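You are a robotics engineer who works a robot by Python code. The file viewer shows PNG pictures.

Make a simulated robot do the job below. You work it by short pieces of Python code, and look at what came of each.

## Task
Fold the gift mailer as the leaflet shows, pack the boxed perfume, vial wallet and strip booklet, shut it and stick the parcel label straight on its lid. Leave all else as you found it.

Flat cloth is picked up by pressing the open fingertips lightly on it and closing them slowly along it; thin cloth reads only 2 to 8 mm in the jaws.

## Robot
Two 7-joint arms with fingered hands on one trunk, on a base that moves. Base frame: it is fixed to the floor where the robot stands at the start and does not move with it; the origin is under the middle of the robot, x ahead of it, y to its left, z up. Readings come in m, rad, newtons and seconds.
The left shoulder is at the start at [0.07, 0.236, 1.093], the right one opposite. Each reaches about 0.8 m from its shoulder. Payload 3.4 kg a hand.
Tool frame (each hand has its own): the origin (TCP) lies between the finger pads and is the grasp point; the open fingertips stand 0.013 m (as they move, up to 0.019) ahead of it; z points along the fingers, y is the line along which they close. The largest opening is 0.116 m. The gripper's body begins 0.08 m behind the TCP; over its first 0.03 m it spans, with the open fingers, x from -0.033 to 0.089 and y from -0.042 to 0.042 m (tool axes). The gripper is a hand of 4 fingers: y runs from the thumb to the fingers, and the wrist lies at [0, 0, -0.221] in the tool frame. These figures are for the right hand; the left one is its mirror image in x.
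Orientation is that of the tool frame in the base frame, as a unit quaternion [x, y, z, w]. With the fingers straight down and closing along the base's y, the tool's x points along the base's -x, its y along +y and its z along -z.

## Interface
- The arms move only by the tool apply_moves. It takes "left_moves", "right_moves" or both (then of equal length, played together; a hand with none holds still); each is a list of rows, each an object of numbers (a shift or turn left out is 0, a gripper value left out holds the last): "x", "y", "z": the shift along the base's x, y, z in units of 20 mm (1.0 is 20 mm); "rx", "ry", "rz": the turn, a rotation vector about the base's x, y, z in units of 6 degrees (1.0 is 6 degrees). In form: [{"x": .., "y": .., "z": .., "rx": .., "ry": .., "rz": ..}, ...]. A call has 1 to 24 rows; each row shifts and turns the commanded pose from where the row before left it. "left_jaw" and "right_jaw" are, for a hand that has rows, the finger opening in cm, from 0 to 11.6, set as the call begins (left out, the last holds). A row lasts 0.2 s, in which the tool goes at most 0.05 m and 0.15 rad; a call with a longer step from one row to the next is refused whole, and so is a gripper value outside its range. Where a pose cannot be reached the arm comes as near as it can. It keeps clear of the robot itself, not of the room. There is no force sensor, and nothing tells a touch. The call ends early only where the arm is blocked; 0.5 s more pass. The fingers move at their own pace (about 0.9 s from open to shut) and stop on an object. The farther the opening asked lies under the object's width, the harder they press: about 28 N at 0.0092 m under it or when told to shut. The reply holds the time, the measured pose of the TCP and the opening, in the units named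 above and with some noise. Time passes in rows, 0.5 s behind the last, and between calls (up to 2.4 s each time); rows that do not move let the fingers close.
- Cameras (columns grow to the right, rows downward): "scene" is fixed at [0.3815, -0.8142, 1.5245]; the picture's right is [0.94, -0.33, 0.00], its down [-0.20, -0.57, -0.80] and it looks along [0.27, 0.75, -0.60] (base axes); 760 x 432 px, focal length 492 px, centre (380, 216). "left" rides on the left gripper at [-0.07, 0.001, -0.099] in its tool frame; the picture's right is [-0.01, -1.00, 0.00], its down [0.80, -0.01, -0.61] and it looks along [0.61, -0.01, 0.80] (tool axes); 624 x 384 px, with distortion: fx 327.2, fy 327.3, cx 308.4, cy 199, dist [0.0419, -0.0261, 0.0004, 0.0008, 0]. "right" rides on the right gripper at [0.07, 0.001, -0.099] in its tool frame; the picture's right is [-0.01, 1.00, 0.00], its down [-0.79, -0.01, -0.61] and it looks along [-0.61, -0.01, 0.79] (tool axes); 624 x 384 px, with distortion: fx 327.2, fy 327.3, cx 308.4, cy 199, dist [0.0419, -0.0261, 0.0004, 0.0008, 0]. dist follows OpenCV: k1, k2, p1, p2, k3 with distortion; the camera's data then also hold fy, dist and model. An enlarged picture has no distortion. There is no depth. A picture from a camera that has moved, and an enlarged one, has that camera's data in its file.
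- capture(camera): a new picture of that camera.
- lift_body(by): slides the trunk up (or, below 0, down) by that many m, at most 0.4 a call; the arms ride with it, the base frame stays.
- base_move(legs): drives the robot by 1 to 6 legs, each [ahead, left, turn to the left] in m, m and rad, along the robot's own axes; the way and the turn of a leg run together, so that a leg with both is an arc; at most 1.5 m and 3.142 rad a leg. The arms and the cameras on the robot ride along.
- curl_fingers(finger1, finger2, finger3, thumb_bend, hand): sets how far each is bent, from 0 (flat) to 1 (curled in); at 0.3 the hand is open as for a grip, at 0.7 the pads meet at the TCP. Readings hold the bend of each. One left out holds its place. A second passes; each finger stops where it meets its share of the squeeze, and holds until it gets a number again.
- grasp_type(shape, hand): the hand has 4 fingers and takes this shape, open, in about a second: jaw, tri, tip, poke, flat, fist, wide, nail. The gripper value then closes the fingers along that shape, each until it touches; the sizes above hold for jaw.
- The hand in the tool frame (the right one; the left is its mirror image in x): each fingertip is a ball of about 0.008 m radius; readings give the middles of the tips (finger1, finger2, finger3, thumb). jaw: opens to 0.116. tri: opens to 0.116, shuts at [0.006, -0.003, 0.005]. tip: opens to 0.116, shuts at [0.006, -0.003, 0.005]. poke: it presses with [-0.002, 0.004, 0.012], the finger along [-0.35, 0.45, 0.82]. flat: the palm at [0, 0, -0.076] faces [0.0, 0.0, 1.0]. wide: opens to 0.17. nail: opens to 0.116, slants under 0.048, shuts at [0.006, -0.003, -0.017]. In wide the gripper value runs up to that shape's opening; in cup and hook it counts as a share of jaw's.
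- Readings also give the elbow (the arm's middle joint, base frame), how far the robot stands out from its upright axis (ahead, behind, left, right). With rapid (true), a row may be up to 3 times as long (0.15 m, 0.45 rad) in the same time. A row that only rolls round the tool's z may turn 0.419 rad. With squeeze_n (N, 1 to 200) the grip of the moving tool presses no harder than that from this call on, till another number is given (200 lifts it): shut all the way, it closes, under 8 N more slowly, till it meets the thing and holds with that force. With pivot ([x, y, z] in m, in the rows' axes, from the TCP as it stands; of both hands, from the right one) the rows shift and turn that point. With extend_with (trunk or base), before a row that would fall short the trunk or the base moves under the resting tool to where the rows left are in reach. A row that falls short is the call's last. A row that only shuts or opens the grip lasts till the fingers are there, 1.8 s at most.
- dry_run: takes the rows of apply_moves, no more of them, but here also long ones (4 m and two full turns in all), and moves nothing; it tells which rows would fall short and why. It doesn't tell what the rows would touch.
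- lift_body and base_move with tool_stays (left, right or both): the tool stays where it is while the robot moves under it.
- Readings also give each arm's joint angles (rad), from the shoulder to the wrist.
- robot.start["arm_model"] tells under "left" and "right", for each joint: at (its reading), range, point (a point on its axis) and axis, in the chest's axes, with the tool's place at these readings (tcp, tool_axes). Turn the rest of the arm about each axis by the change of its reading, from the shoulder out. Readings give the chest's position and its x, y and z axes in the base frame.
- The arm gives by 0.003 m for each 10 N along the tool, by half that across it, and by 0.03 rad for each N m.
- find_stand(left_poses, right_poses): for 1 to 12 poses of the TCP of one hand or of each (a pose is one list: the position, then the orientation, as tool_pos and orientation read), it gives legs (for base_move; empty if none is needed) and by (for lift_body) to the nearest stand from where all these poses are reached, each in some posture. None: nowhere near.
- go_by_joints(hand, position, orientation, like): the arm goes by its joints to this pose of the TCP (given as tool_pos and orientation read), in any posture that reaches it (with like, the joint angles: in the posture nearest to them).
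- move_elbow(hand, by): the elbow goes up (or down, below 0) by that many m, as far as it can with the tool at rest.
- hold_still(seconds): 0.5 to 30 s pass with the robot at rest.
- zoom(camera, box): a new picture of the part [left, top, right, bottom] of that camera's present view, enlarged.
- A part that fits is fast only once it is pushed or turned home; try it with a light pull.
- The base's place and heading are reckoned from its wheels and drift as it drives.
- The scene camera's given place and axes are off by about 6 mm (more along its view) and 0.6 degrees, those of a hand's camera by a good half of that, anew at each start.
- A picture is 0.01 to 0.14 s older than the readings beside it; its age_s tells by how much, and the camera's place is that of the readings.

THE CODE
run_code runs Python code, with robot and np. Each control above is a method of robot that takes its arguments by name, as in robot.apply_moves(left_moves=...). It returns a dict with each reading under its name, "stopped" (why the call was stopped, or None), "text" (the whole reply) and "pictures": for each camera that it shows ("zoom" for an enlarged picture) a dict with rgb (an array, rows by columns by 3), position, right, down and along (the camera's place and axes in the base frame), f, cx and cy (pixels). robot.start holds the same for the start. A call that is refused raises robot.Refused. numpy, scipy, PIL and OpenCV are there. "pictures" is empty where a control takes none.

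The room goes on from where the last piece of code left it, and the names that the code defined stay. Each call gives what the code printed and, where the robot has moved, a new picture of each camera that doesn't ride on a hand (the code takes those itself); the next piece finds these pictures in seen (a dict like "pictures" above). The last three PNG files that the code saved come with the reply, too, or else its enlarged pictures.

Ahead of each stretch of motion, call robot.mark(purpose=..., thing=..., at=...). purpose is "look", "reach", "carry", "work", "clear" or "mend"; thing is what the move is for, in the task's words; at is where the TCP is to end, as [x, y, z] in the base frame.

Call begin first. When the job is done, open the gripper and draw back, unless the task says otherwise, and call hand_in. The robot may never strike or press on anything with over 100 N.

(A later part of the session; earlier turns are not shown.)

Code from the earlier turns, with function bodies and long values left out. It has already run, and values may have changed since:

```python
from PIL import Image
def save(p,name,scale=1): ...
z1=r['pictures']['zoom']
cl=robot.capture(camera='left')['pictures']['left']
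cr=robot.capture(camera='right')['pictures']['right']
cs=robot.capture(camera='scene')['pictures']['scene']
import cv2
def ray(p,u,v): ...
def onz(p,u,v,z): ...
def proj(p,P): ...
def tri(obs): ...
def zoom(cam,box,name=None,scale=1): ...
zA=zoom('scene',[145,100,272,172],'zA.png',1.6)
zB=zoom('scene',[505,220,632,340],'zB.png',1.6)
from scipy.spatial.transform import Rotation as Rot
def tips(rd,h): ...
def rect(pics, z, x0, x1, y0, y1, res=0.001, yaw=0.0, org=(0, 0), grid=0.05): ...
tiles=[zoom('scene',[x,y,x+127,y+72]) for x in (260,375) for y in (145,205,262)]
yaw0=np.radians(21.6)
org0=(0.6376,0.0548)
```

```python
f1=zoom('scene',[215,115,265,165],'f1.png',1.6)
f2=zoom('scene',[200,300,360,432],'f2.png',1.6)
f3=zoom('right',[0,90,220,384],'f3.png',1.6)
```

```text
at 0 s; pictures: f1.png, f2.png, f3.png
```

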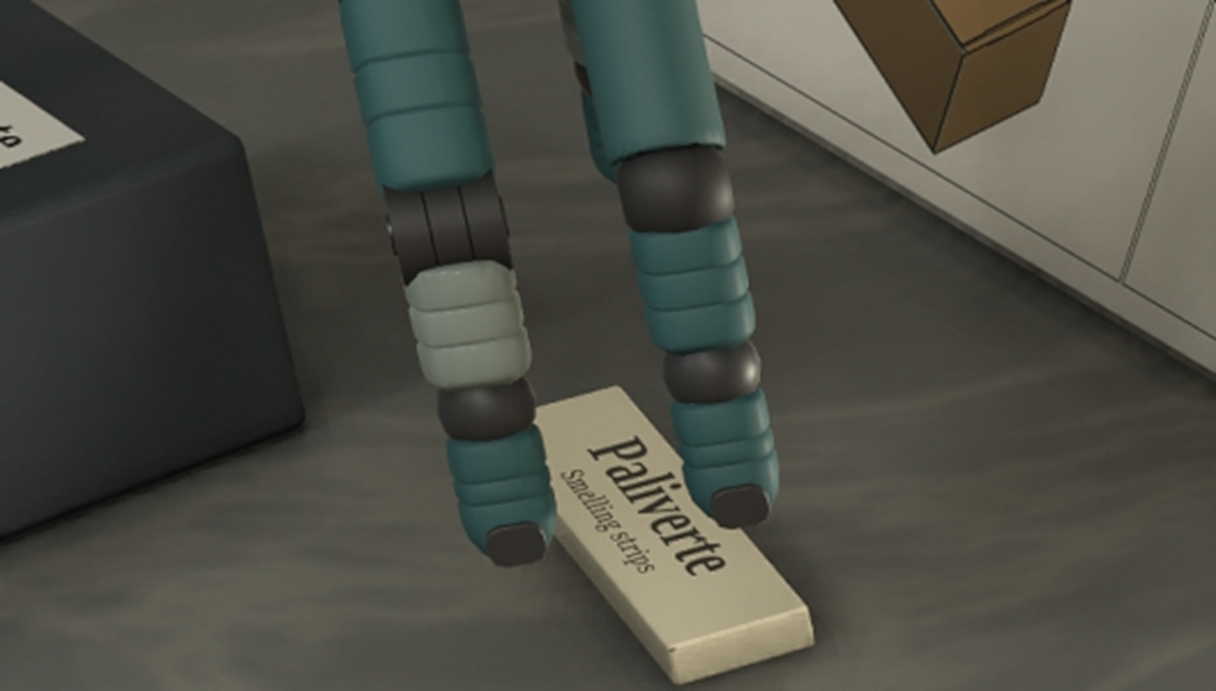

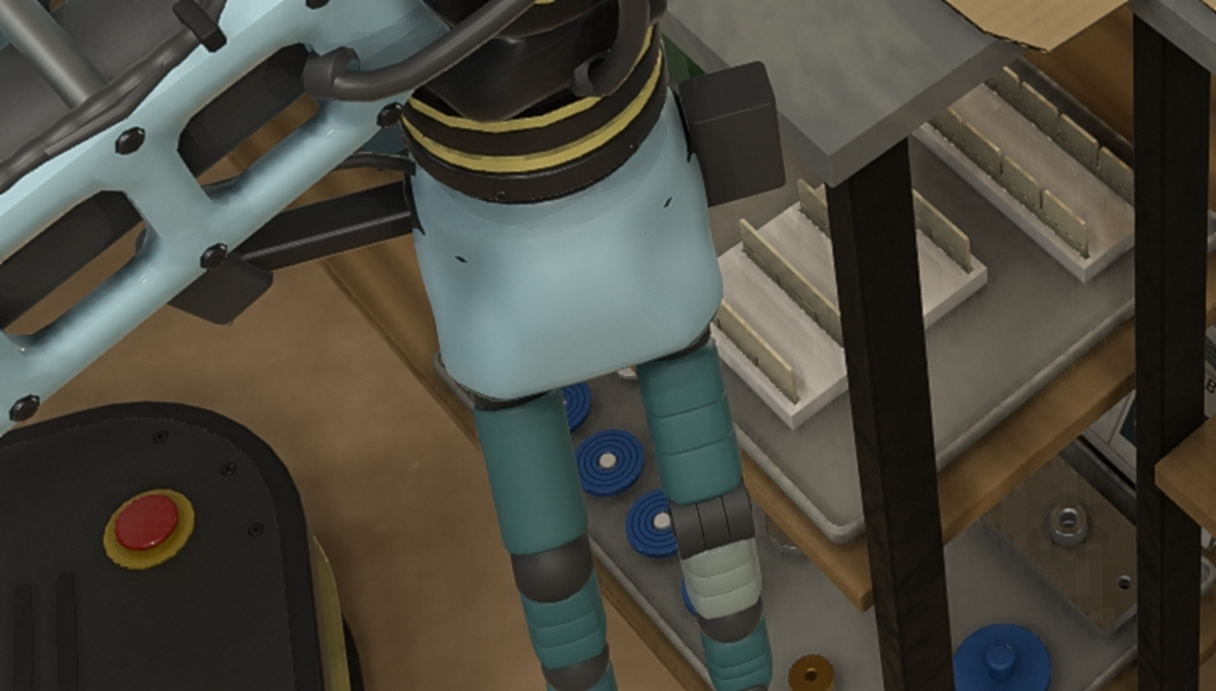

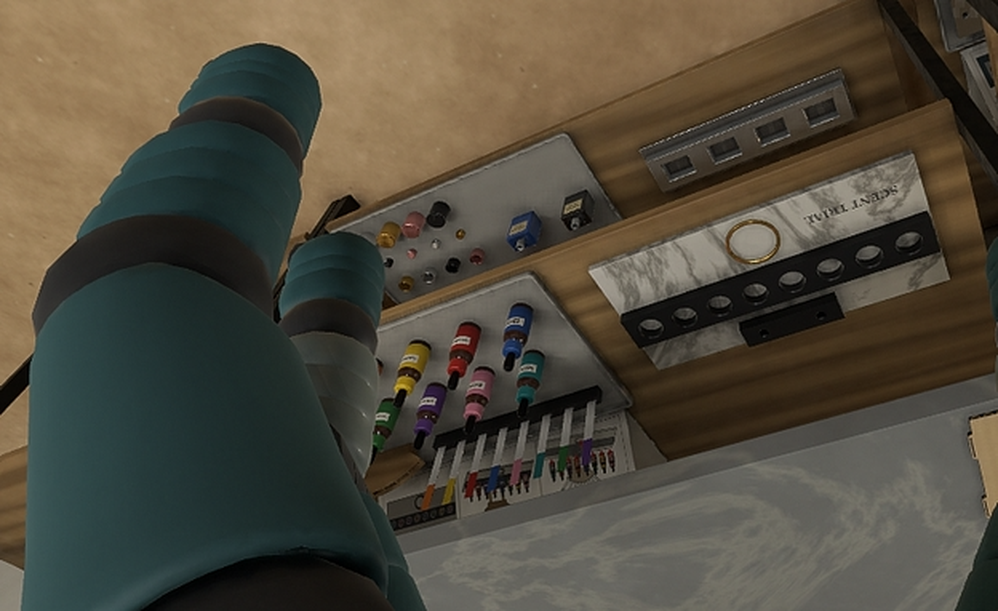

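```python
import datetime
def tool_of(rd,h): return np.array(rd[h+'_tool_pos']),Rot.from_quat(rd[h+'_orientation']).as_matrix()
p,R=tool_of(robot.start,'right')
def onplane(pic,u,v,p0,n):
    o,d=ray(pic,u,v); return o+d*((p0-o)@n)/(d@n)
for nm,(u,v) in dict(tip=(168,213),j3=(155,252),j2=(100,362)).items():
    X=onplane(cr,u/1.6,v/1.6,p+R@[0.019,0,0],R[:,0]); print(nm,np.round(R.T@(X-p),4))
p,R=tool_of(robot.start,'left')
for nm,(u,v),yy in [('tip',(835,503),-0.066),('j3',(825,428),-0.066),('j2',(798,300),-0.058),('j1',(758,118),-0.035)]:
    X=onplane(zA,u/1.6,(v+18)/1.6,p+R@[0,yy,0],R[:,1]); print(nm,np.round(R.T@(X-p),4))
def Rz(a): return Rot.from_euler('z',a).as_matrix()
def toB0(P): return (np.array(P)-[*org0,0])@Rz(yaw0)
print('table corner',toB0(onz(tiles[2],597/1.6,648/1.6,0.769)),onz(tiles[2],597/1.6,648/1.6,0.769))
print('table far-left corner',toB0(onz(cs,196/1.8,244/1.8,0.769)),onz(cs,196/1.8,244/1.8,0.769))
for u,v in [(265,388),(530,295),(780,210),(997,133)]: print('edge',toB0(onz(cl,u/1.6,v/1.6,0.769)))
print('side table edge',toB0(onz(tiles[5],100/1.6,355/1.6,0.769)),toB0(onz(tiles[5],520/1.6,688/1.6,0.769)))
for z in (0.15,0.2,0.25,0.3): print(z,'base front',onz(f2,315/1.6,540/1.6,z),onz(f2,335/1.6,690/1.6,z), 'rear',onz(cl,560/1.6,348/1.6,z))
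print('leg foot',toB0(onz(cr,635/1.6,42/1.6,0)),toB0(onz(cr,643/1.6,127/1.6,0)))
print('robot',toB0([0,0,0]))
for nm,pic,pts,z in [('perf',zB,[(326,218),(422,286),(595,183)],0.769),('wallet',zB,[(539,432),(643,624),(794,610)],0.769),('strip',zA,[(960,618),(1053,590)],0.769),('disp',zA,[(232,425),(398,551),(699,440)],0.769)]:
    print(nm,[np.round(toB0(onz(pic,u/1.6,v/1.6,z)),3).tolist() for u,v in pts])
```

```text
tip [ 0.019  -0.0695  0.0082]
j3 [ 0.019  -0.0638 -0.0085]
j2 [ 0.019  -0.0557 -0.0397]
tip [ 0.0189 -0.066   0.0043]
j3 [ 0.0177 -0.066  -0.016 ]
j2 [ 0.0178 -0.058  -0.0461]
j1 [ 0.0181 -0.035  -0.0825]
table corner [-0.22636842 -0.16339295  0.769     ] [ 0.48727692 -0.18045069  0.769     ]
table far-left corner [-0.27764135  0.94813436  0.769     ] [0.03042406 0.83414644 0.769     ]
edge [-0.25638891  0.55304938  0.769     ]
edge [-0.24747367  0.33766089  0.769     ]
edge [-0.2428438   0.18169648  0.769     ]
edge [-0.23752036  0.07227114  0.769     ]
side table edge [-0.07969944 -0.18395343  0.769     ] [-0.07649945 -0.30809912  0.769     ]
0.15 base front [0.21699416 0.15966392 0.15      ] [0.21862057 0.06064787 0.15      ] rear [-0.29190481  0.1469812   0.15      ]
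0.2 base front [0.22297837 0.12423781 0.2       ] [0.22454561 0.02882365 0.2       ] rear [-0.24916582  0.15561398  0.2       ]
0.25 base front [0.22896258 0.08881169 0.25      ] [ 0.23047065 -0.00300058  0.25      ] rear [-0.20642683  0.16424676  0.25      ]
0.3 base front [0.23494678 0.05338557 0.3       ] [ 0.2363957 -0.0348248  0.3      ] rear [-0.16368783  0.17287954  0.3       ]
leg foot [-0.21509397 -0.14604523  0.        ] [-0.06507623 -0.1637728   0.        ]
robot [-0.61299871  0.18376446  0.        ]
perf [[0.237, -0.291, 0.769], [0.232, -0.339, 0.769], [0.336, -0.35, 0.769]]
wallet [[0.199, -0.412, 0.769], [0.147, -0.486, 0.769], [0.192, -0.517, 0.769]]
strip [[-0.033, 0.493, 0.769], [-0.003, 0.489, 0.769]]
disp [[-0.153, 0.762, 0.769], [-0.147, 0.647, 0.769], [-0.042, 0.651, 0.769]]
at 0 s; pictures: none, as the robot has not moved
```

```python
lib=r'''
import numpy as np, cv2
from scipy.spatial.transform import Rotation as Rot, Slerp
from scipy.optimize import least_squares
def Rx(a): return Rot.from_euler('x',a).as_matrix()
def Ry(a): return Rot.from_euler('y',a).as_matrix()
def Rz(a): return Rot.from_euler('z',a).as_matrix()
def RV(v): return Rot.from_rotvec(v).as_matrix()
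def LOG(R): return Rot.from_matrix(R).as_rotvec()
D=np.radians
def T(p=(0,0,0),R=None):
    M=np.eye(4); M[:3,3]=p
    if R is not None: M[:3,:3]=R
    return M
def inv(M):
    return T(-M[:3,:3].T@M[:3,3],M[:3,:3].T)
def ap(M,P): return np.asarray(P,float)@M[:3,:3].T+M[:3,3]
def about(p,axis,a):
    R=RV(np.array(axis,float)/np.linalg.norm(axis)*a); p=np.array(p,float); return T(p-R@p,R)
def unit(v): v=np.array(v,float); return v/np.linalg.norm(v)
def frame(z,x=None,y=None):
    z=unit(z)
    if x is not None:
        x=unit(np.array(x,float)-z*(z@x)); y=np.cross(z,x)
    else:
        y=unit(np.array(y,float)-z*(z@y)); x=np.cross(y,z)
    return np.stack([x,y,z],1)
def lerp(A,B,s):
    return T(A[:3,3]*(1-s)+B[:3,3]*s, RV(LOG(B[:3,:3]@A[:3,:3].T)*s)@A[:3,:3])
def rod(a,t):
    K=np.array([[0,-a[2],a[1]],[a[2],0,-a[0]],[-a[1],a[0],0]]); return np.eye(3)+np.sin(t)*K+(1-np.cos(t))*K@K
class Arm:
    def __init__(s,m):
        s.at=np.array(m['at']); s.rng=np.array(m['range']); s.pt=np.array(m['point']); s.ax=np.array([unit(a) for a in m['axis']])
        U,_,V=np.linalg.svd(np.array(m['tool_axes']).T); s.M=T(m['tcp'],U@V)
    def fk(s,q,full=False):
        R=np.eye(3);t=np.zeros(3);pts=[];axs=[]
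        for i in range(7):
            pts.append(R@s.pt[i]+t);axs.append(R@s.ax[i])
            Ri=rod(s.ax[i],q[i]-s.at[i]); t=t+R@(s.pt[i]-Ri@s.pt[i]); R=R@Ri
        M=T(t,R)@s.M
        return (M,np.array(pts),np.array(axs)) if full else M
    def ik(s,M,q0,it=60,pref=0.05):
        q=np.array(q0,float); mid=s.rng.mean(1); half=(s.rng[:,1]-s.rng[:,0])/2
        for k in range(it):
            F,P,A=s.fk(q,True)
            e=np.r_[M[:3,3]-F[:3,3],0.3*LOG(M[:3,:3]@F[:3,:3].T)]
            J=np.vstack([np.cross(A,F[:3,3]-P).T,0.3*A.T])
            Ji=J.T@np.linalg.inv(J@J.T+1e-4*np.eye(6))
            g=-((q-mid)/half)**5
            dq=Ji@e+(np.eye(7)-Ji@J)@g*(pref*4 if k<it-8 else 0)
            dq*=min(1,0.3/(np.abs(dq).max()+1e-9))
            q=np.clip(q+dq,s.rng[:,0],s.rng[:,1])
        F=s.fk(q); return q,np.linalg.norm(M[:3,3]-F[:3,3]),np.linalg.norm(LOG(M[:3,:3]@F[:3,:3].T))
def finger_pts(ytip,ztip=0.005):
    J1=np.array([0.029,-0.092]); J3=np.array([ytip,ztip-0.021]); l1,l2=0.056,0.030
    d=J3-J1; L=np.linalg.norm(d)
    if L>=l1+l2: J2=J1+d*l1/(l1+l2)
    else:
        a=(l1*l1-l2*l2+L*L)/(2*L); h=np.sqrt(max(l1*l1-a*a,0)); n=np.array([d[1],-d[0]])/L; J2=J1+d*a/L+n*h
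    return J1,J2,J3,np.array([ytip,ztip])
def hand_spheres(h,w,ztip=0.005):
    S=[];N=[]; m=1 if h=='right' else -1
    J=finger_pts(w/2+0.008,ztip)
    for sx in (1,-1):
        for sy in (1,-1):
            for k,(r0,r1,n) in enumerate([(0.013,0.012,6),(0.011,0.009,4),(0.0085,0.008,3)]):
                for t in np.linspace(0,1,n+1)[(0 if k==0 else 1):]:
                    p=J[k]*(1-t)+J[k+1]*t; S.append([sx*0.019,sy*p[0],p[1],r0*(1-t)+r1*t]); N.append('f%+d%+d_%d'%(sx,sy,k))
    for x in (-0.024,0,0.024):
        for y in (-0.028,0,0.028):
            for z in (-0.092,-0.11,-0.13): S.append([x,y,z,0.015]); N.append('body')
    for z in (-0.15,-0.17,-0.19): S.append([0,0,z,0.04]); N.append('neck')
    S.append([0,0,-0.221,0.058]); N.append('wrist')
    for y in (-0.012,0.012):
        for z in (-0.125,-0.14,-0.155): S.append([-m*0.05,y,z,0.014]); N.append('pod')
    for x,z,r in [(0.078,-0.108,0.017),(0.06,-0.118,0.011),(0.045,-0.125,0.011)]: S.append([m*x,0,z,r]); N.append('cam')
    return np.array(S),N
TH=0.003
def box_panels(a):
    # angles in degrees; frame: origin floor centre on the table, x to the lid, y left
    g=lambda k: D(a.get(k,0)); out={}; zc=TH/2
    base=T((0,0,zc)); out['floor']=(base,[(-.074,-.1135),(.074,-.1135),(.074,.1135),(-.074,.1135)])
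    F=base@about((-.074,0,0),(0,1,0),g('front')); out['front']=(F,[(-.151,-.111),(-.074,-.111),(-.074,.111),(-.151,.111)])
    B=base@about((.074,0,0),(0,-1,0),g('back')); out['back']=(B,[(.074,-.111),(.152,-.111),(.152,.111),(.074,.111)])
    L=B@about((.152,0,0),(0,-1,0),g('lid')); out['lid']=(L,[(.152,-.104),(.296,-.104),(.296,.104),(.152,.104)])
    out['flap']=(L@about((.296,0,0),(0,-1,0),g('flap')),[(.296,-.1),(.352,-.1),(.367,-.085),(.367,.085),(.352,.1),(.296,.1)])
    for n,s in (('L',1),('R',-1)):
        mir=lambda P:[(x,s*y) for x,y in (P if s>0 else P[::-1])]
        out['fe'+n]=(F@about((0,s*.111,0),(s,0,0),g('fe'+n)),mir([(-.148,.111),(-.076,.111),(-.076,.18),(-.133,.18),(-.145,.156)]))
        out['be'+n]=(B@about((0,s*.111,0),(s,0,0),g('be'+n)),mir([(.077,.111),(.149,.111),(.146,.156),(.134,.181),(.077,.181)]))
        out['wing'+n]=(L@about((0,s*.104,0),(s,0,0),g('wing'+n)),mir([(.154,.104),(.29,.104),(.265,.172),(.214,.172),(.185,.153),(.163,.128)]))
        O=base@about((0,s*.1135,0),(s,0,0),g('out'+n)); out['out'+n]=(O,mir([(-.075,.1135),(.075,.1135),(.075,.191),(-.075,.191)]))
        Sp=O@about((0,s*.191,0),(s,0,0),g('in'+n)/2); out['sp'+n]=(Sp,mir([(-.071,.191),(.071,.191),(.071,.198),(-.071,.198)]))
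        I=Sp@about((0,s*.198,0),(s,0,0),g('in'+n)/2); out['in'+n]=(I,mir([(-.071,.198),(.071,.198),(.068,.273),(-.068,.273)]))
    return out
def poly_dist(P,poly,half):
    A=np.array(poly);B=np.roll(A,-1,0);E=B-A
    d=P[:,None,:2]-A[None]; t=np.clip((d*E).sum(-1)/(E*E).sum(-1),0,1)
    de=np.linalg.norm(d-t[...,None]*E,axis=-1).min(1)
    cr=E[None,:,0]*d[...,1]-E[None,:,1]*d[...,0]; ins=(cr>=0).all(1)|(cr<=0).all(1)
    dz=np.abs(P[:,2])-half
    return np.where(ins,np.maximum(dz,-de),np.hypot(de,np.maximum(dz,0)))
def clear(h,M,w,obst,ztip=0.005,lim=0.015):
    S,N=hand_spheres(h,w,ztip); P=ap(M,S[:,:3]); res=[]
    for nm,o in obst.items():
        d=poly_dist(ap(inv(o[0]),P),o[1],o[2] if len(o)>2 else TH/2)-S[:,3]; i=d.argmin()
        if d[i]<lim: res.append((nm,N[i],round(float(d[i])*1000)))
    return res
def placed(B,a): return {k:(B@v[0],v[1]) for k,v in box_panels(a).items()}
'''
open('lib.py','w').write(lib); exec(lib)
ARM={h:Arm(robot.start['arm_model'][h]) for h in ('left','right')}
ZT=0.769
W=T((*org0,0),Rz(yaw0))
def tables():
    return {'table':(W@T((0,0,ZT-0.01)),[(-0.2268,-0.1634),(0.379,-0.137),(0.331,0.975),(-0.2755,0.948)],0.01),
            'table2':(W@T((0,0,ZT-0.01)),[(-0.081,-0.157),(-0.04,-1.2),(0.425,-1.2),(0.379,-0.137)],0.01)}
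def draw(pic,name,hands=(),panels=None,scale=1.6,pts=None):
    im=cv2.resize(pic['rgb'],None,fx=scale,fy=scale,interpolation=cv2.INTER_CUBIC)
    for h,M,w in hands:
        S,N=hand_spheres(h,w); P=ap(M,S[:,:3]); uv=proj(pic,P)*scale; dep=(P-pic['position'])@pic['along']
        for (u,v),r,d in zip(uv,S[:,3],dep):
            if d>0.03: cv2.circle(im,(int(u),int(v)),int(r*pic['f']*scale/d),(255,0,0),1)
    if panels:
        for k,o in panels.items():
            A=np.array(o[1]); A=np.concatenate([np.linspace(a,b,8) for a,b in zip(A,np.roll(A,-1,0))])
            P=ap(o[0],np.c_[A,np.full(len(A),o[2] if len(o)>2 else 0)])
            ok=((P-pic['position'])@pic['along'])>0.02
            c=(P-pic['position']); ok&=np.hypot(c@pic['right'],c@pic['down'])<1.3*(c@pic['along'])
            uv=proj(pic,P)*scale
            for i in range(len(P)-1):
                if ok[i] and ok[i+1]: cv2.line(im,tuple(np.int32(uv[i]*16)),tuple(np.int32(uv[i+1]*16)),(0,255,0),1,cv2.LINE_AA,4)
    if pts is not None:
        for u,v in proj(pic,pts)*scale: cv2.drawMarker(im,(int(u),int(v)),(255,0,255),cv2.MARKER_CROSS,10,1)
    Image.fromarray(im).save(name)
def pose(rd,h): return T(rd[h+'_tool_pos'],Rot.from_quat(rd[h+'_orientation']).as_matrix())
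B0=W@T((0,0,ZT))
draw(z1,'m1.png',[('left',pose(robot.start,'left'),0.116)])
draw(cs,'m2.png',[('right',pose(robot.start,'right'),0.116)],{**placed(B0,{}),**tables()},1.8)
for h in ARM:
    M,P,A=ARM[h].fk(ARM[h].at,True); print(h,np.linalg.norm(P[3]-P[1]),np.linalg.norm(P[5]-P[3]))
```

```text
left 0.2750026363509994 0.30479064946287315
right 0.27499499995454457 0.30489663822351337
at 0 s; pictures: m1.png, m2.png
```

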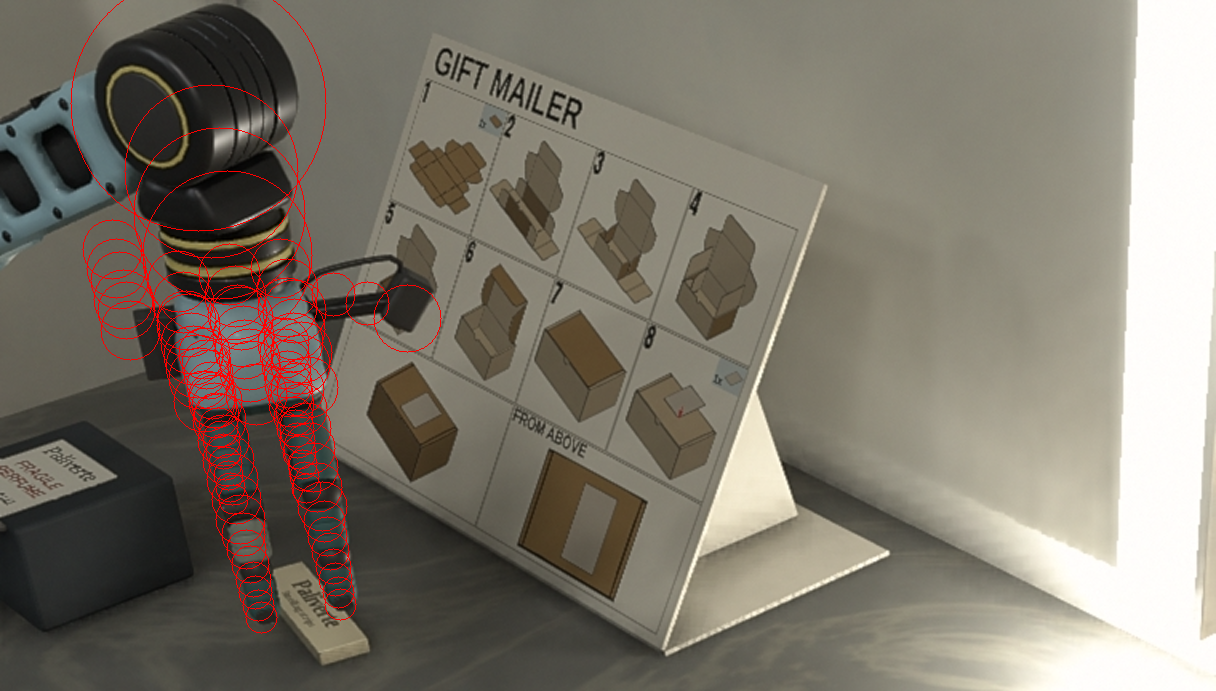

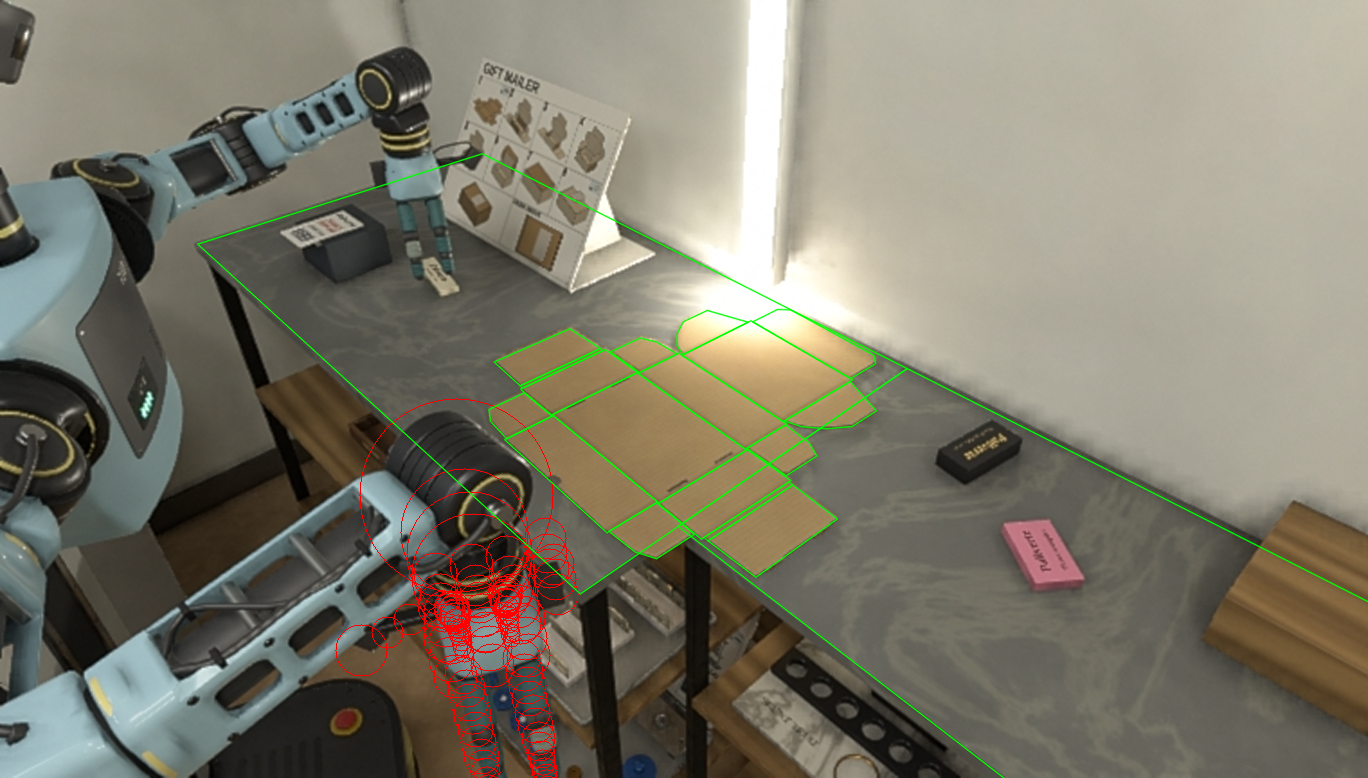

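```python
lib=lib.replace("for z in (-0.125,-0.14,-0.155): S.append([-m*0.05,y,z,0.014])","for z in (-0.108,-0.12): S.append([-m*0.038,y,z,0.013])").replace("(0.078,-0.108,0.017)","(0.076,-0.108,0.015)").replace("0,0,-0.221,0.058","0,0,-0.221,0.052")
exec(lib); open('lib.py','w').write(lib)
def chest(rd):
    U,_,V=np.linalg.svd(np.array(rd['chest axes']).T); return T(rd['chest position'],U@V)
CH=chest(robot.start)
def track(h,Ms,q0,CH,verbose=True):
    q=np.array(q0); out=[]
    for M in Ms:
        q,e,a=ARM[h].ik(inv(CH)@M,q); F,P,A=ARM[h].fk(q,True); out.append(q)
        mg=np.minimum(q-ARM[h].rng[:,0],ARM[h].rng[:,1]-q)
        if verbose: print(np.round(M[:3,3],3),'q',np.round(q,2),'err %.3f %.2f'%(e,a),'mg j%d %.2f'%(mg.argmin()+1,mg.min()),'elb',np.round(P[3],2),'wr',np.round(P[5],2))
    return out
def ear_pose(B,which,beta,ang,r=0.047,v=0.146,cam_far=True):
    s=-1 if which=='front' else 1
    d=np.array([-s*np.sin(beta),np.cos(beta),0]); x=np.array([s*np.cos(beta),np.sin(beta),0])*(1 if cam_far else -1)
    G=T((s*(0.074+r),-v,TH/2),frame(d,x=x))
    return B@about((s*0.074,0,TH/2),(0,-s,0),D(ang))@G
B1=W@T((-0.155,-0.03,ZT),Rz(D(-45)))
print(B1[:3,3])
q=robot.start['right_joint angles']; M0=pose(robot.start,'right')
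Ms=[lerp(M0,ear_pose(B1,'front',D(30),0),s) for s in (0.33,0.66)]+[ear_pose(B1,'front',D(30),a) for a in (0,30,60,90,130)]
qs=track('right',Ms,q,CH)
for a in (0,30,60,90,130,140): print(a,clear('right',ear_pose(B1,'front',D(30),a),0.003,{**tables(),**{k:v for k,v in placed(B1,{'front':a}).items() if k!='feR'}}))
Ms=[lerp(Ms[-2],ear_pose(B1,'back',D(30),0),s) for s in (0.33,0.66)]+[ear_pose(B1,'back',D(30),a) for a in (0,30,60,90,130)]
qs=track('right',Ms,qs[-2],CH)
for a in (0,30,60,90,130,140): print(a,clear('right',ear_pose(B1,'back',D(30),a),0.003,{**tables(),**{k:v for k,v in placed(B1,{'front':90,'back':a}).items() if k!='beR'}}))
```

```text
[ 0.50452838 -0.0301526   0.769     ]
[ 0.366 -0.312  0.881] q [ 0.99  1.9  -1.16  2.3   1.95 -0.91 -1.04] err 0.000 0.00 mg j4 0.22 elb [ 0.02 -0.5   0.04] wr [ 0.3  -0.41 -0.02]
[ 0.351 -0.216  0.826] q [ 1.49  1.92 -2.2   2.45  2.18 -0.18 -1.47] err 0.000 0.00 mg j4 0.07 elb [-0.01 -0.5  -0.01] wr [ 0.22 -0.36 -0.16]
[ 0.335 -0.116  0.77 ] q [ 2.09  2.57 -2.57  2.47  2.62 -0.3  -2.61] err 0.244 0.80 mg j2 0.00 elb [-0.11 -0.4  -0.13] wr [ 0.19 -0.38 -0.16]
[ 0.341 -0.119  0.794] q [ 0.57  1.37 -1.73  2.39  1.78  0.66 -0.58] err 0.000 0.00 mg j4 0.13 elb [ 0.11 -0.5  -0.07] wr [ 0.18 -0.26 -0.24]
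[ 0.357 -0.125  0.811] q [ 0.63  1.52 -1.49  2.46  2.39  0.22 -0.48] err 0.000 0.00 mg j4 0.06 elb [ 0.1  -0.51 -0.03] wr [ 0.23 -0.28 -0.19]
[ 0.379 -0.135  0.818] q [ 0.67  1.48 -1.28  2.28  2.15 -0.28  0.39] err 0.000 0.00 mg j4 0.23 elb [ 0.11 -0.51 -0.03] wr [ 0.3  -0.31 -0.16]
[ 0.406 -0.147  0.807] q [ 0.09  0.96 -0.38  1.82  2.08 -1.11  0.89] err 0.000 0.00 mg j4 0.69 elb [ 0.11 -0.45 -0.16] wr [ 0.39 -0.35 -0.2 ]
0 [('front', 'f+1+1_2', 15)]
30 [('front', 'f+1-1_2', 15)]
60 [('front', 'f+1+1_2', 15)]
90 [('front', 'f+1+1_2', 15)]
130 [('front', 'f+1-1_2', 15), ('outR', 'f-1+1_0', 3), ('spR', 'f-1+1_0', 4), ('inR', 'f-1+1_0', 7)]
140 [('front', 'f+1+1_2', 15), ('outR', 'f-1+1_0', -7), ('spR', 'f-1+1_0', -5), ('inR', 'f-1+1_0', -3)]
[ 0.438 -0.16   0.802] q [ 0.18  0.96 -0.42  1.76  2.03 -1.07  0.77] err 0.000 0.00 mg j4 0.75 elb [ 0.12 -0.45 -0.16] wr [ 0.41 -0.36 -0.19]
[ 0.497 -0.186  0.786] q [ 0.53  0.59 -0.39  1.03  2.   -1.6   0.96] err 0.000 0.00 mg j6 0.41 elb [ 0.21 -0.38 -0.19] wr [ 0.51 -0.4  -0.25]
[ 0.558 -0.212  0.77 ] q [ 0.8   0.41 -0.33  0.43  1.98 -1.89  1.21] err 0.056 0.03 mg j6 0.11 elb [ 0.27 -0.34 -0.16] wr [ 0.53 -0.42 -0.28]
[ 0.552 -0.21   0.794] q [ 1.01  0.37 -0.35  0.2   1.72 -1.81  0.66] err 0.001 0.00 mg j4 0.16 elb [ 0.3  -0.32 -0.11] wr [ 0.56 -0.42 -0.24]
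[ 0.536 -0.203  0.811] q [ 0.53  0.65 -0.34  1.22  1.84 -1.44  0.7 ] err 0.000 0.00 mg j6 0.57 elb [ 0.2  -0.39 -0.18] wr [ 0.51 -0.4  -0.18]
[ 0.514 -0.194  0.818] q [ 0.2   0.75 -0.19  1.7   1.66 -1.13  0.5 ] err 0.000 0.00 mg j4 0.82 elb [ 0.14 -0.42 -0.19] wr [ 0.44 -0.37 -0.16]
[ 0.487 -0.182  0.807] q [-0.22  0.71 -0.06  2.03  1.41 -0.67 -0.01] err 0.000 0.00 mg j4 0.48 elb [ 0.05 -0.41 -0.21] wr [ 0.34 -0.33 -0.2 ]
0 [('back', 'f+1+1_2', 15), ('wingR', 'cam', 15)]
30 [('back', 'f+1-1_2', 15), ('wingR', 'cam', 15)]
60 [('back', 'f+1-1_2', 15), ('wingR', 'cam', 15)]
90 [('back', 'f+1+1_2', 15), ('wingR', 'cam', 15)]
130 [('table', 'f-1-1_2', 11), ('back', 'f+1+1_2', 15), ('wingR', 'cam', 15), ('outR', 'f-1-1_0', 3), ('spR', 'f-1-1_0', 4), ('inR', 'f-1-1_0', 7)]
140 [('table', 'f-1-1_2', 6), ('back', 'f+1-1_2', 15), ('wingR', 'cam', 15), ('outR', 'f-1-1_0', -7), ('spR', 'f-1-1_0', -5), ('inR', 'f-1-1_0', -3)]
at 0 s; pictures: none, as the robot has not moved
```

```python
lib2=r'''
from scipy.interpolate import PchipInterpolator, CubicSpline
from scipy.spatial.transform import RotationSpline
def dist2(A,B): return np.linalg.norm(A[:3,3]-B[:3,3]),np.linalg.norm(LOG(B[:3,:3]@A[:3,:3].T))
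def dense(wps,smooth=True,n=25):
    if not smooth or len(wps)<3:
        out=[wps[0]]
        for A,B in zip(wps[:-1],wps[1:]): out+=[lerp(A,B,s) for s in np.linspace(0,1,n+1)[1:]]
        return out
    t=np.r_[0,np.cumsum([max(dist2(A,B)[0]/0.045,dist2(A,B)[1]/0.14,1e-3) for A,B in zip(wps[:-1],wps[1:])])]
    ts=np.linspace(0,t[-1],n*len(wps))
    P=PchipInterpolator(t,[M[:3,3] for M in wps])(ts)
    Q=[Rot.from_matrix(M[:3,:3]).as_quat() for M in wps]
    for i in range(1,len(Q)):
        if Q[i]@Q[i-1]<0: Q[i]=-Q[i]
    R=Rot.from_quat(PchipInterpolator(t,Q)(ts)).as_matrix()
    return [T(p,r) for p,r in zip(P,R)]
def timed(ds,v=0.04,w=0.135,n=None,ease=True):
    c=np.r_[0,np.cumsum([max(dist2(A,B)[0]/v,dist2(A,B)[1]/w,1e-9) for A,B in zip(ds[:-1],ds[1:])])]
    N=max(1,int(np.ceil(c[-1]+(0.8 if ease and c[-1]>2 else 0)-1e-6)))
    if n: N=max(N,n)
    st=np.ones(N)
    if ease and N>3: st[0]=st[-1]=0.6
    s=np.cumsum(st)/st.sum()*c[-1]; out=[]
    for x in s:
        i=min(np.searchsorted(c,x-1e-12),len(c)-1); i=max(i,1)
        out.append(lerp(ds[i-1],ds[i],min(1,(x-c[i-1])/(c[i]-c[i-1]))))
    return out
def path(h,wps,v=0.04,w=0.135,n=None,smooth=True,start=None,ease=True):
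    return timed(dense([CMD[h] if start is None else start]+list(wps),smooth),v,w,n,ease)
def rows(A,ps):
    out=[]
    for B in ps:
        d=(B[:3,3]-A[:3,3])/0.02; r=LOG(B[:3,:3]@A[:3,:3].T)/D(6)
        out.append({k:round(float(x),5) for k,x in zip(('x','y','z','rx','ry','rz'),[*d,*r])}); A=B
    return out
def report(r,hs=('left','right')):
    for h in hs:
        M=pose(r,h); e=(M[:3,3]-CMD[h][:3,3])*1000; a=np.degrees(LOG(M[:3,:3]@CMD[h][:3,:3].T))
        print(h,'pos',np.round(M[:3,3],4),'err mm',np.round(e,1),'deg',np.round(a,1),'w',r[h+'_width'],'q',np.round(r[h+'_joint angles'],2))
    print('t',r['clock'],'stopped',r['stopped'],'chest z',r['chest position'][2])
def go(left=None,right=None,lj=None,rj=None,quiet=False,**kw):
    global RD
    P={'left':left,'right':right}; hs=[h for h in P if P[h] is not None]; N=max(len(P[h]) for h in hs)
    for h in hs: P[h]=list(P[h])+[P[h][-1]]*(N-len(P[h]))
    nc=int(np.ceil(N/24)); per=int(np.ceil(N/nc))
    for i in range(0,N,per):
        a=dict(kw)
        for h in hs: a[h+'_moves']=rows(CMD[h],P[h][i:i+per])
        if i==0:
            if lj is not None: a['left_jaw']=lj*100
            if rj is not None: a['right_jaw']=rj*100
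        r=robot.apply_moves(**a); RD=r
        for h in hs: CMD[h]=P[h][i:i+per][-1]
        if r['stopped']:
            print('STOPPED:',r['stopped']); print(r['text'][:700]); break
    if not quiet: report(r,hs)
    return r
def dry(left=None,right=None):
    a={}
    for h,p in (('left',left),('right',right)):
        if p is not None:
            k=int(np.ceil(len(p)/24)); a[h+'_moves']=rows(CMD[h],p[::-1][::k][::-1])
    r=robot.dry_run(**a); print('DRY:',r['text'][:600]); return r
def mark(purpose,thing,M): robot.mark(purpose=purpose,thing=thing,at=[round(float(x),4) for x in (M[:3,3] if np.ndim(M)==2 else M)])
def sync(r,hs=('left','right')):
    for h in hs: CMD[h]=pose(r,h)
def cap(c): return robot.capture(camera=c)['pictures'][c]
'''
open('lib2.py','w').write(lib2); exec(lib2)
CMD={}; RD=robot.start; sync(RD)
CH1=T((0.0846,-0.105,1.0932),Rz(D(11.6)))
Mrel=inv(CH)@pose(RD,'right'); M0=CH1@Mrel
B1=W@T((-0.155,-0.03,ZT),Rz(D(-45)))
def fpush(B,ang,r=0.06,tilt=40,head=40,v=-0.06):
    d=Rz(D(head))@np.array([np.cos(D(tilt)),0,-np.sin(D(tilt))]); R=frame(d,x=(0,0,1))
    tip=np.array([-0.074,v,TH/2])+r*np.array([-np.cos(D(ang)),0,np.sin(D(ang))])+0.0095*np.array([-np.sin(D(ang)),0,-np.cos(D(ang))])
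    return B@T(tip-R@[0.019,0,0.005],R)
for head in (30,50):
    print('head',head)
    Ms=[lerp(M0,fpush(B1,0,head=head),s) for s in (0.33,0.66)]+[fpush(B1,a,head=head) for a in (0,45,90,130)]
    qs=track('right',Ms,RD['right_joint angles'],CH1)
Ms=[lerp(Ms[-2],ear_pose(B1,'back',D(30),0),s) for s in (0.33,0.66)]+[ear_pose(B1,'back',D(30),a) for a in (0,30,60,90,130)]
qs=track('right',Ms,qs[-2],CH1)
def press(B,u=-0.0,v=0.04,z=0.0): return B@T((u,v,TH+0.013+z),frame((0,0,-1),x=(1,0,0)))
M0=CH1@inv(CH)@pose(RD,'left')
Ms=[lerp(M0,press(B0),0.3),lerp(M0,press(B0),0.6),press(B0),press(B1)]
qs=track('left',Ms,RD['left_joint angles'],CH1)
```

```text
head 30
[ 0.474 -0.298  0.874] q [ 1.72  1.14 -1.79  2.48  1.29 -1.8  -1.19] err 0.000 0.00 mg j4 0.04 elb [ 0.21 -0.47  0.02] wr [ 0.31 -0.19 -0.02]
[ 0.409 -0.168  0.813] q [ 1.94  0.02 -2.22  2.42  1.25 -1.6  -1.11] err 0.000 0.00 mg j4 0.09 elb [ 0.33 -0.22  0.08] wr [ 0.19 -0.04 -0.12]
[ 0.342 -0.034  0.75 ] q [ 1.39 -0.31 -2.26  2.1   0.69 -1.93 -2.02] err 0.000 0.00 mg j6 0.08 elb [ 0.31 -0.13 -0.06] wr [ 0.1   0.03 -0.2 ]
[ 0.352 -0.038  0.795] q [ 1.68 -0.36 -2.16  2.23  0.92 -1.83 -1.93] err 0.000 0.00 mg j2 0.04 elb [ 0.32 -0.12  0.01] wr [ 0.11  0.03 -0.16]
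[ 0.388 -0.054  0.819] q [ 1.88 -0.25 -2.15  2.33  0.96 -1.7  -1.94] err 0.000 0.00 mg j2 0.15 elb [ 0.32 -0.14  0.06] wr [ 0.14  0.   -0.13]
[ 0.426 -0.07   0.811] q [ 1.86 -0.11 -2.24  2.35  0.83 -1.64 -2.02] err 0.000 0.00 mg j4 0.17 elb [ 0.33 -0.18  0.06] wr [ 0.17 -0.02 -0.14]
head 50
[ 0.474 -0.3    0.874] q [ 0.71  1.77 -0.83  2.36  1.86 -1.08 -0.13] err 0.000 0.00 mg j4 0.15 elb [ 0.06 -0.51  0.04] wr [ 0.32 -0.35 -0.01]
[ 0.41  -0.171  0.813] q [ 0.45  1.63 -1.15  2.51  0.45 -0.69  1.78] err 0.133 0.27 mg j4 0.00 elb [ 0.08 -0.51 -0.  ] wr [ 0.24 -0.29 -0.14]
[ 0.343 -0.039  0.75 ] q [-0.57  0.26 -1.04  2.3  -0.95 -1.1   2.34] err 0.000 0.00 mg j4 0.21 elb [-0.07 -0.28 -0.24] wr [ 0.1  -0.03 -0.2 ]
[ 0.353 -0.043  0.795] q [-0.55  0.23 -1.07  2.43 -0.91 -1.21  2.2 ] err 0.000 0.00 mg j4 0.08 elb [-0.06 -0.27 -0.24] wr [ 0.11 -0.04 -0.16]
[ 0.39  -0.059  0.819] q [-0.51  0.2  -0.96  2.51 -0.75 -1.27  2.05] err 0.003 0.01 mg j4 0.00 elb [-0.05 -0.27 -0.25] wr [ 0.14 -0.06 -0.13]
[ 0.427 -0.075  0.811] q [-0.46  0.2  -0.8   2.51 -0.57 -1.24  1.98] err 0.001 0.00 mg j4 0.00 elb [-0.04 -0.27 -0.25] wr [ 0.18 -0.08 -0.14]
[ 0.445 -0.11   0.803] q [-0.47  0.4  -0.22  2.51  0.57 -1.12  1.89] err 0.009 0.02 mg j4 0.00 elb [-0.02 -0.34 -0.24] wr [ 0.24 -0.21 -0.16]
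[ 0.501 -0.16   0.787] q [-0.27  0.6  -0.    2.01  1.63 -1.12  1.55] err 0.000 0.00 mg j4 0.50 elb [ 0.04 -0.39 -0.22] wr [ 0.34 -0.33 -0.22]
[ 0.558 -0.212  0.77 ] q [ 0.17  0.5  -0.07  1.16  2.08 -1.62  1.35] err 0.000 0.00 mg j6 0.38 elb [ 0.14 -0.37 -0.23] wr [ 0.42 -0.42 -0.32]
[ 0.552 -0.21   0.794] q [ 0.02  0.63 -0.02  1.56  1.94 -1.42  1.15] err 0.000 0.00 mg j6 0.59 elb [ 0.1  -0.4  -0.22] wr [ 0.41 -0.41 -0.24]
[ 0.536 -0.203  0.811] q [-0.19  0.7   0.08  1.95  1.72 -1.18  0.97] err 0.000 0.00 mg j4 0.56 elb [ 0.06 -0.41 -0.21] wr [ 0.36 -0.38 -0.19]
[ 0.514 -0.194  0.818] q [-0.45  0.64  0.16  2.28  1.36 -0.97  0.76] err 0.000 0.00 mg j4 0.24 elb [ 0.   -0.4  -0.21] wr [ 0.29 -0.33 -0.16]
[ 0.487 -0.182  0.807] q [-0.77  0.49  0.04  2.45  0.87 -0.51  0.26] err 0.000 0.00 mg j4 0.06 elb [-0.08 -0.37 -0.19] wr [ 0.21 -0.27 -0.2 ]
[0.484 0.219 0.906] q [ 1.67  1.   -1.58  1.87  1.64 -1.62  1.55] err 0.000 0.00 mg j6 0.38 elb [0.24 0.45 0.02] wr [0.46 0.24 0.03]
[0.544 0.165 0.854] q [ 1.57  0.71 -1.62  1.61  1.57 -1.52  0.7 ] err 0.000 0.00 mg j6 0.49 elb [ 0.29  0.39 -0.  ] wr [ 0.5   0.17 -0.02]
[0.623 0.092 0.785] q [ 1.38  0.26 -1.54  1.04  1.42 -1.46 -0.61] err 0.000 0.00 mg j6 0.54 elb [ 0.33  0.28 -0.05] wr [ 0.57  0.08 -0.09]
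[0.52  0.007 0.785] q [ 1.41  0.34 -1.65  1.59  1.42 -1.44 -0.92] err 0.000 0.00 mg j6 0.56 elb [ 0.33  0.3  -0.04] wr [ 0.45  0.02 -0.09]
at 0 s; pictures: none, as the robot has not moved
```

```python
B2=W@T((-0.14,-0.02,ZT),Rz(D(-10)))
M0=CH1@inv(CH)@pose(RD,'right')
Ms=[lerp(M0,ear_pose(B2,'front',D(35),0),s) for s in (0.33,0.66)]+[ear_pose(B2,'front',D(35),a) for a in (0,30,60,90,130)]
qs=track('right',Ms,RD['right_joint angles'],CH1)
Ms=[lerp(Ms[-2],ear_pose(B1,'back',D(35),0),s) for s in (0.33,0.66)]+[ear_pose(B1,'back',D(35),a) for a in (0,30,60,90,130)]
qs=track('right',Ms,qs[-2],CH1)
```

```text
[ 0.501 -0.347  0.881] q [ 1.    1.86 -1.16  2.2   2.05 -1.04 -1.2 ] err 0.000 0.00 mg j4 0.31 elb [ 0.03 -0.51  0.04] wr [ 0.32 -0.42 -0.02]
[ 0.464 -0.266  0.827] q [ 1.52  1.9  -2.13  2.28  2.46 -0.55 -1.73] err 0.000 0.00 mg j4 0.23 elb [ 0.   -0.5  -0.01] wr [ 0.25 -0.4  -0.16]
[ 0.426 -0.183  0.77 ] q [ 2.19  2.57 -2.57  2.19  2.39 -0.76 -2.11] err 0.182 0.49 mg j2 0.00 elb [-0.1  -0.4  -0.15] wr [ 0.2  -0.43 -0.21]
[ 0.432 -0.181  0.794] q [ 1.99  1.89 -2.57  2.38  2.86 -0.26 -1.92] err 0.126 0.46 mg j3 0.00 elb [ 0.01 -0.5  -0.05] wr [ 0.26 -0.35 -0.15]
[ 0.449 -0.178  0.811] q [ 0.73  1.57 -1.42  2.31  2.45 -0.32 -0.6 ] err 0.000 0.00 mg j4 0.20 elb [ 0.09 -0.51 -0.02] wr [ 0.28 -0.33 -0.17]
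[ 0.472 -0.173  0.818] q [ 0.49  1.33 -0.9   2.07  2.14 -0.87  0.23] err 0.000 0.00 mg j4 0.44 elb [ 0.13 -0.5  -0.07] wr [ 0.37 -0.33 -0.15]
[ 0.501 -0.167  0.807] q [ 0.58  0.85 -0.76  1.51  2.1  -1.54  0.73] err 0.000 0.00 mg j6 0.47 elb [ 0.19 -0.43 -0.15] wr [ 0.48 -0.33 -0.19]
[ 0.5   -0.186  0.802] q [ 0.17  0.91 -0.38  1.71  2.06 -1.34  0.61] err 0.000 0.00 mg j6 0.66 elb [ 0.12 -0.45 -0.17] wr [ 0.42 -0.36 -0.2 ]
[ 0.528 -0.199  0.786] q [ 0.22  0.68 -0.28  1.36  2.09 -1.58  0.94] err 0.000 0.00 mg j6 0.43 elb [ 0.14 -0.4  -0.21] wr [ 0.44 -0.4  -0.26]
[ 0.558 -0.212  0.77 ] q [ 0.27  0.53 -0.17  1.05  2.11 -1.69  1.31] err 0.000 0.00 mg j6 0.31 elb [ 0.16 -0.37 -0.22] wr [ 0.44 -0.42 -0.32]
[ 0.552 -0.21   0.794] q [ 0.11  0.69 -0.12  1.51  1.97 -1.45  1.15] err 0.000 0.00 mg j6 0.56 elb [ 0.12 -0.41 -0.21] wr [ 0.42 -0.41 -0.24]
[ 0.536 -0.203  0.811] q [-0.13  0.8  -0.    1.94  1.74 -1.18  1.02] err 0.000 0.00 mg j4 0.57 elb [ 0.07 -0.43 -0.19] wr [ 0.37 -0.37 -0.17]
[ 0.514 -0.194  0.818] q [-0.42  0.81  0.1   2.3   1.31 -0.92  0.93] err 0.000 0.00 mg j4 0.21 elb [ 0.02 -0.44 -0.18] wr [ 0.3  -0.32 -0.15]
[ 0.487 -0.182  0.807] q [-0.76  0.63 -0.03  2.51  0.47 -0.51  0.72] err 0.000 0.00 mg j4 0.01 elb [-0.06 -0.4  -0.18] wr [ 0.21 -0.26 -0.19]
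at 0 s; pictures: none, as the robot has not moved
```

```python
X=CH@inv(CH1)
def tr(Ms): return [X@M for M in Ms]
def fold_path(B,which,beta,a0,a1,step=7.0,**k):
    n=max(1,int(np.ceil(abs(a1-a0)/step))); return [ear_pose(B,which,beta,a,**k) for a in np.linspace(a0,a1,n+1)[1:]]
def back_off(M,d): return M@T((0,0,-d))
for beta in (35,25):
  for dx in (0,0.03):
    Bt=T((dx,0,0))@B2
    G=ear_pose(Bt,'front',D(beta),0)
    p=path('right',tr([back_off(G,0.06),G]))
    print(beta,dx,len(p)); dry(right=p)
    dry(right=p+tr(fold_path(Bt,'front',D(beta),0,130)))
```

```text
35 0 16
DRY: every row is in reach
right fingertips at the last pose, as now bent (base frame): [[0.306, -0.13, 0.836], [0.337, -0.152, 0.836], [0.337, -0.152, 0.704], [0.306, -0.13, 0.704]]
DRY: every row is in reach
right fingertips at the last pose, as now bent (base frame): [[0.455, -0.13, 0.772], [0.435, -0.152, 0.749], [0.334, -0.152, 0.834], [0.354, -0.13, 0.857]]
35 0.03 16
DRY: every row is in reach
right fingertips at the last pose, as now bent (base frame): [[0.335, -0.136, 0.835], [0.366, -0.157, 0.835], [0.366, -0.157, 0.703], [0.335, -0.136, 0.703]]
DRY: every row is in reach
right fingertips at the last pose, as now bent (base frame): [[0.484, -0.136, 0.772], [0.464, -0.158, 0.749], [0.363, -0.158, 0.833], [0.383, -0.136, 0.857]]
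25 0 16
DRY: every row is in reach
right fingertips at the last pose, as now bent (base frame): [[0.304, -0.132, 0.836], [0.338, -0.148, 0.835], [0.338, -0.148, 0.703], [0.303, -0.132, 0.704]]
DRY: every row is in reach
right fingertips at the last pose, as now bent (base frame): [[0.456, -0.132, 0.774], [0.434, -0.148, 0.748], [0.333, -0.148, 0.833], [0.355, -0.132, 0.859]]
25 0.03 16
DRY: every row is in reach
right fingertips at the last pose, as now bent (base frame): [[0.333, -0.138, 0.835], [0.367, -0.154, 0.835], [0.367, -0.154, 0.703], [0.333, -0.138, 0.703]]
DRY: every row is in reach
right fingertips at the last pose, as now bent (base frame): [[0.486, -0.138, 0.774], [0.464, -0.154, 0.748], [0.363, -0.154, 0.833], [0.385, -0.138, 0.859]]
at 0 s; pictures: scene
```

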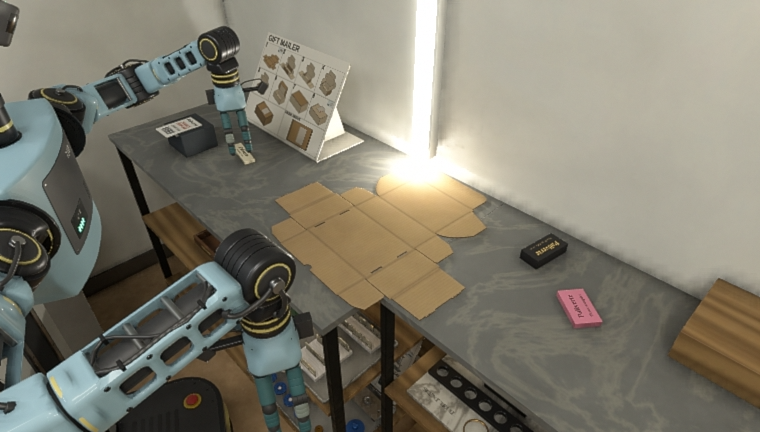

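```python
def press(B,u=0.02,v=0.03,z=0.0): return B@T((u,v,TH+0.013+z),frame((0,0,-1),x=(1,0,0)))
mark('reach','gift mailer blank',CH1@inv(CH)@pose(RD,'left'))
r=robot.base_move(legs=[[0.0738,-0.113,float(D(11.6))]]); RD=r; print(r['text'])
sync(r); CH=chest(r)
s1=r['pictures'].get('scene'); l1=cap('left'); r1=cap('right'); RD1=r
G=press(B0,z=0.06)
M0=CMD['left']
yaw_now=np.arctan2(M0[1,0],M0[0,0]); yaw_to=np.arctan2(G[1,0],G[0,0]); dy=(yaw_to-yaw_now)%(2*np.pi)-2*np.pi
print(np.degrees(dy))
mid=T((M0[:3,3]+G[:3,3])/2+[0,0,0.015],Rz(dy/2)@M0[:3,:3])
pL=path('left',[mid,G],w=0.145); print(len(pL)); dry(left=pL)
```

```text
clock: 2.0
left_tool_pos: [0.4248, 0.2781, 0.9573]
left_orientation: [-0.106, 0.994, 0.0, -0.001]
left_width: 0.1158
left_shape: jaw
left_bend: [0.3, 0.3, 0.3, 0.3]
left_fingertips: [[-0.019, 0.0656, 0.0049], [0.0187, 0.0661, 0.0048], [0.0191, -0.066, 0.0046], [-0.0187, -0.0665, 0.0053]]
left_joint angles: [1.073, 1.145, -0.717, 2.023, 1.557, -2.011, 2.36]
left_elbow: [0.1768, 0.4017, 1.0496]
right_tool_pos: [0.5475, -0.4237, 0.9349]
right_orientation: [-0.106, 0.994, -0.001, -0.001]
right_width: 0.116
right_shape: jaw
right_bend: [0.3, 0.3, 0.3, 0.3]
right_fingertips: [[0.0189, 0.0657, 0.0044], [-0.0184, 0.0656, 0.0055], [-0.0191, -0.0661, 0.0053], [0.0187, -0.0656, 0.0052]]
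right_joint angles: [0.782, 1.573, -0.581, 2.004, 1.656, -1.752, -1.129]
right_elbow: [0.2924, -0.5845, 1.0954]
trunk travel left (down, up): [-0.6, 0.34]
robot x, y, heading: [0.0902, -0.104, 0.212]
stands out: [0.506, 0.263, 0.552, 0.57]
chest position: [0.09, -0.1049, 1.0935]
chest axes: [[0.9773, 0.2119, -0.0016], [-0.2119, 0.9773, -0.0001], [0.0015, 0.0004, 1.0]]
-170.57402875529954
22
DRY: every row is in reach
left fingertips at the last pose, as now bent (base frame): [[0.651, 0.021, 0.84], [0.686, 0.035, 0.84], [0.638, 0.158, 0.84], [0.602, 0.144, 0.84]]
at 2 s; pictures: scene
```

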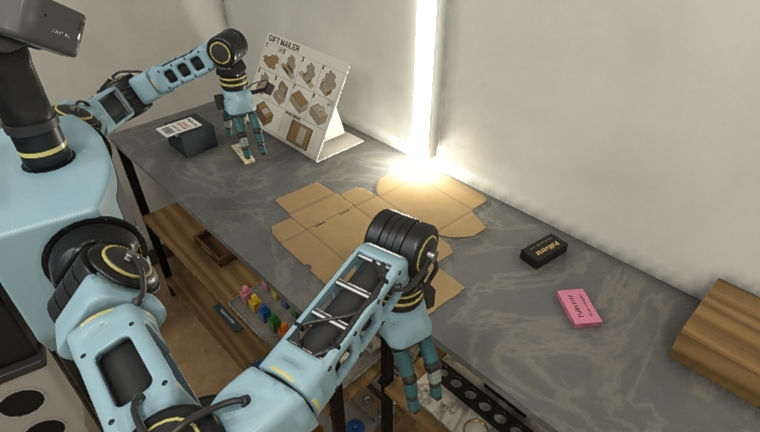

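```python
def zoom_at(cam,P,half,name=None,scale=1.6,pic=None):
    pic=pic or cap(cam); u,v=proj(pic,P)[0]; H,Wd=pic['rgb'].shape[:2]; hh=half*H/Wd
    u=np.clip(u,half,Wd-half); v=np.clip(v,hh,H-hh)
    return zoom(cam,[u-half,v-hh,u+half,v+hh],name,scale)
k1=zoom_at('scene',tips(RD1,'right').mean(0)+[0,0,0.03],64)
k2=zoom_at('scene',tips(RD1,'left').mean(0)+[0,0,0.03],50)
draw(k1,'k1.png',pts=tips(RD1,'right')); draw(k2,'k2.png',pts=tips(RD1,'left'))
print(proj(k1,tips(RD1,'right'))*1.6, proj(k2,tips(RD1,'left'))*1.6)
draw(r1,'k3.png',panels={**placed(B0,{}),**tables()},pts=tips(RD1,'right'))
```

```text
[[278.69905884 220.9656326 ]
 [479.60536393 127.22546578]
 [978.39886423 751.33417395]
 [757.29199702 877.43608494]] [[617.63503786 331.54073882]
 [437.64474828 375.06369945]
 [656.72629455 655.13659678]
 [848.86132169 606.9561239 ]]
at 2 s; pictures: k1.png, k2.png, k3.png
```

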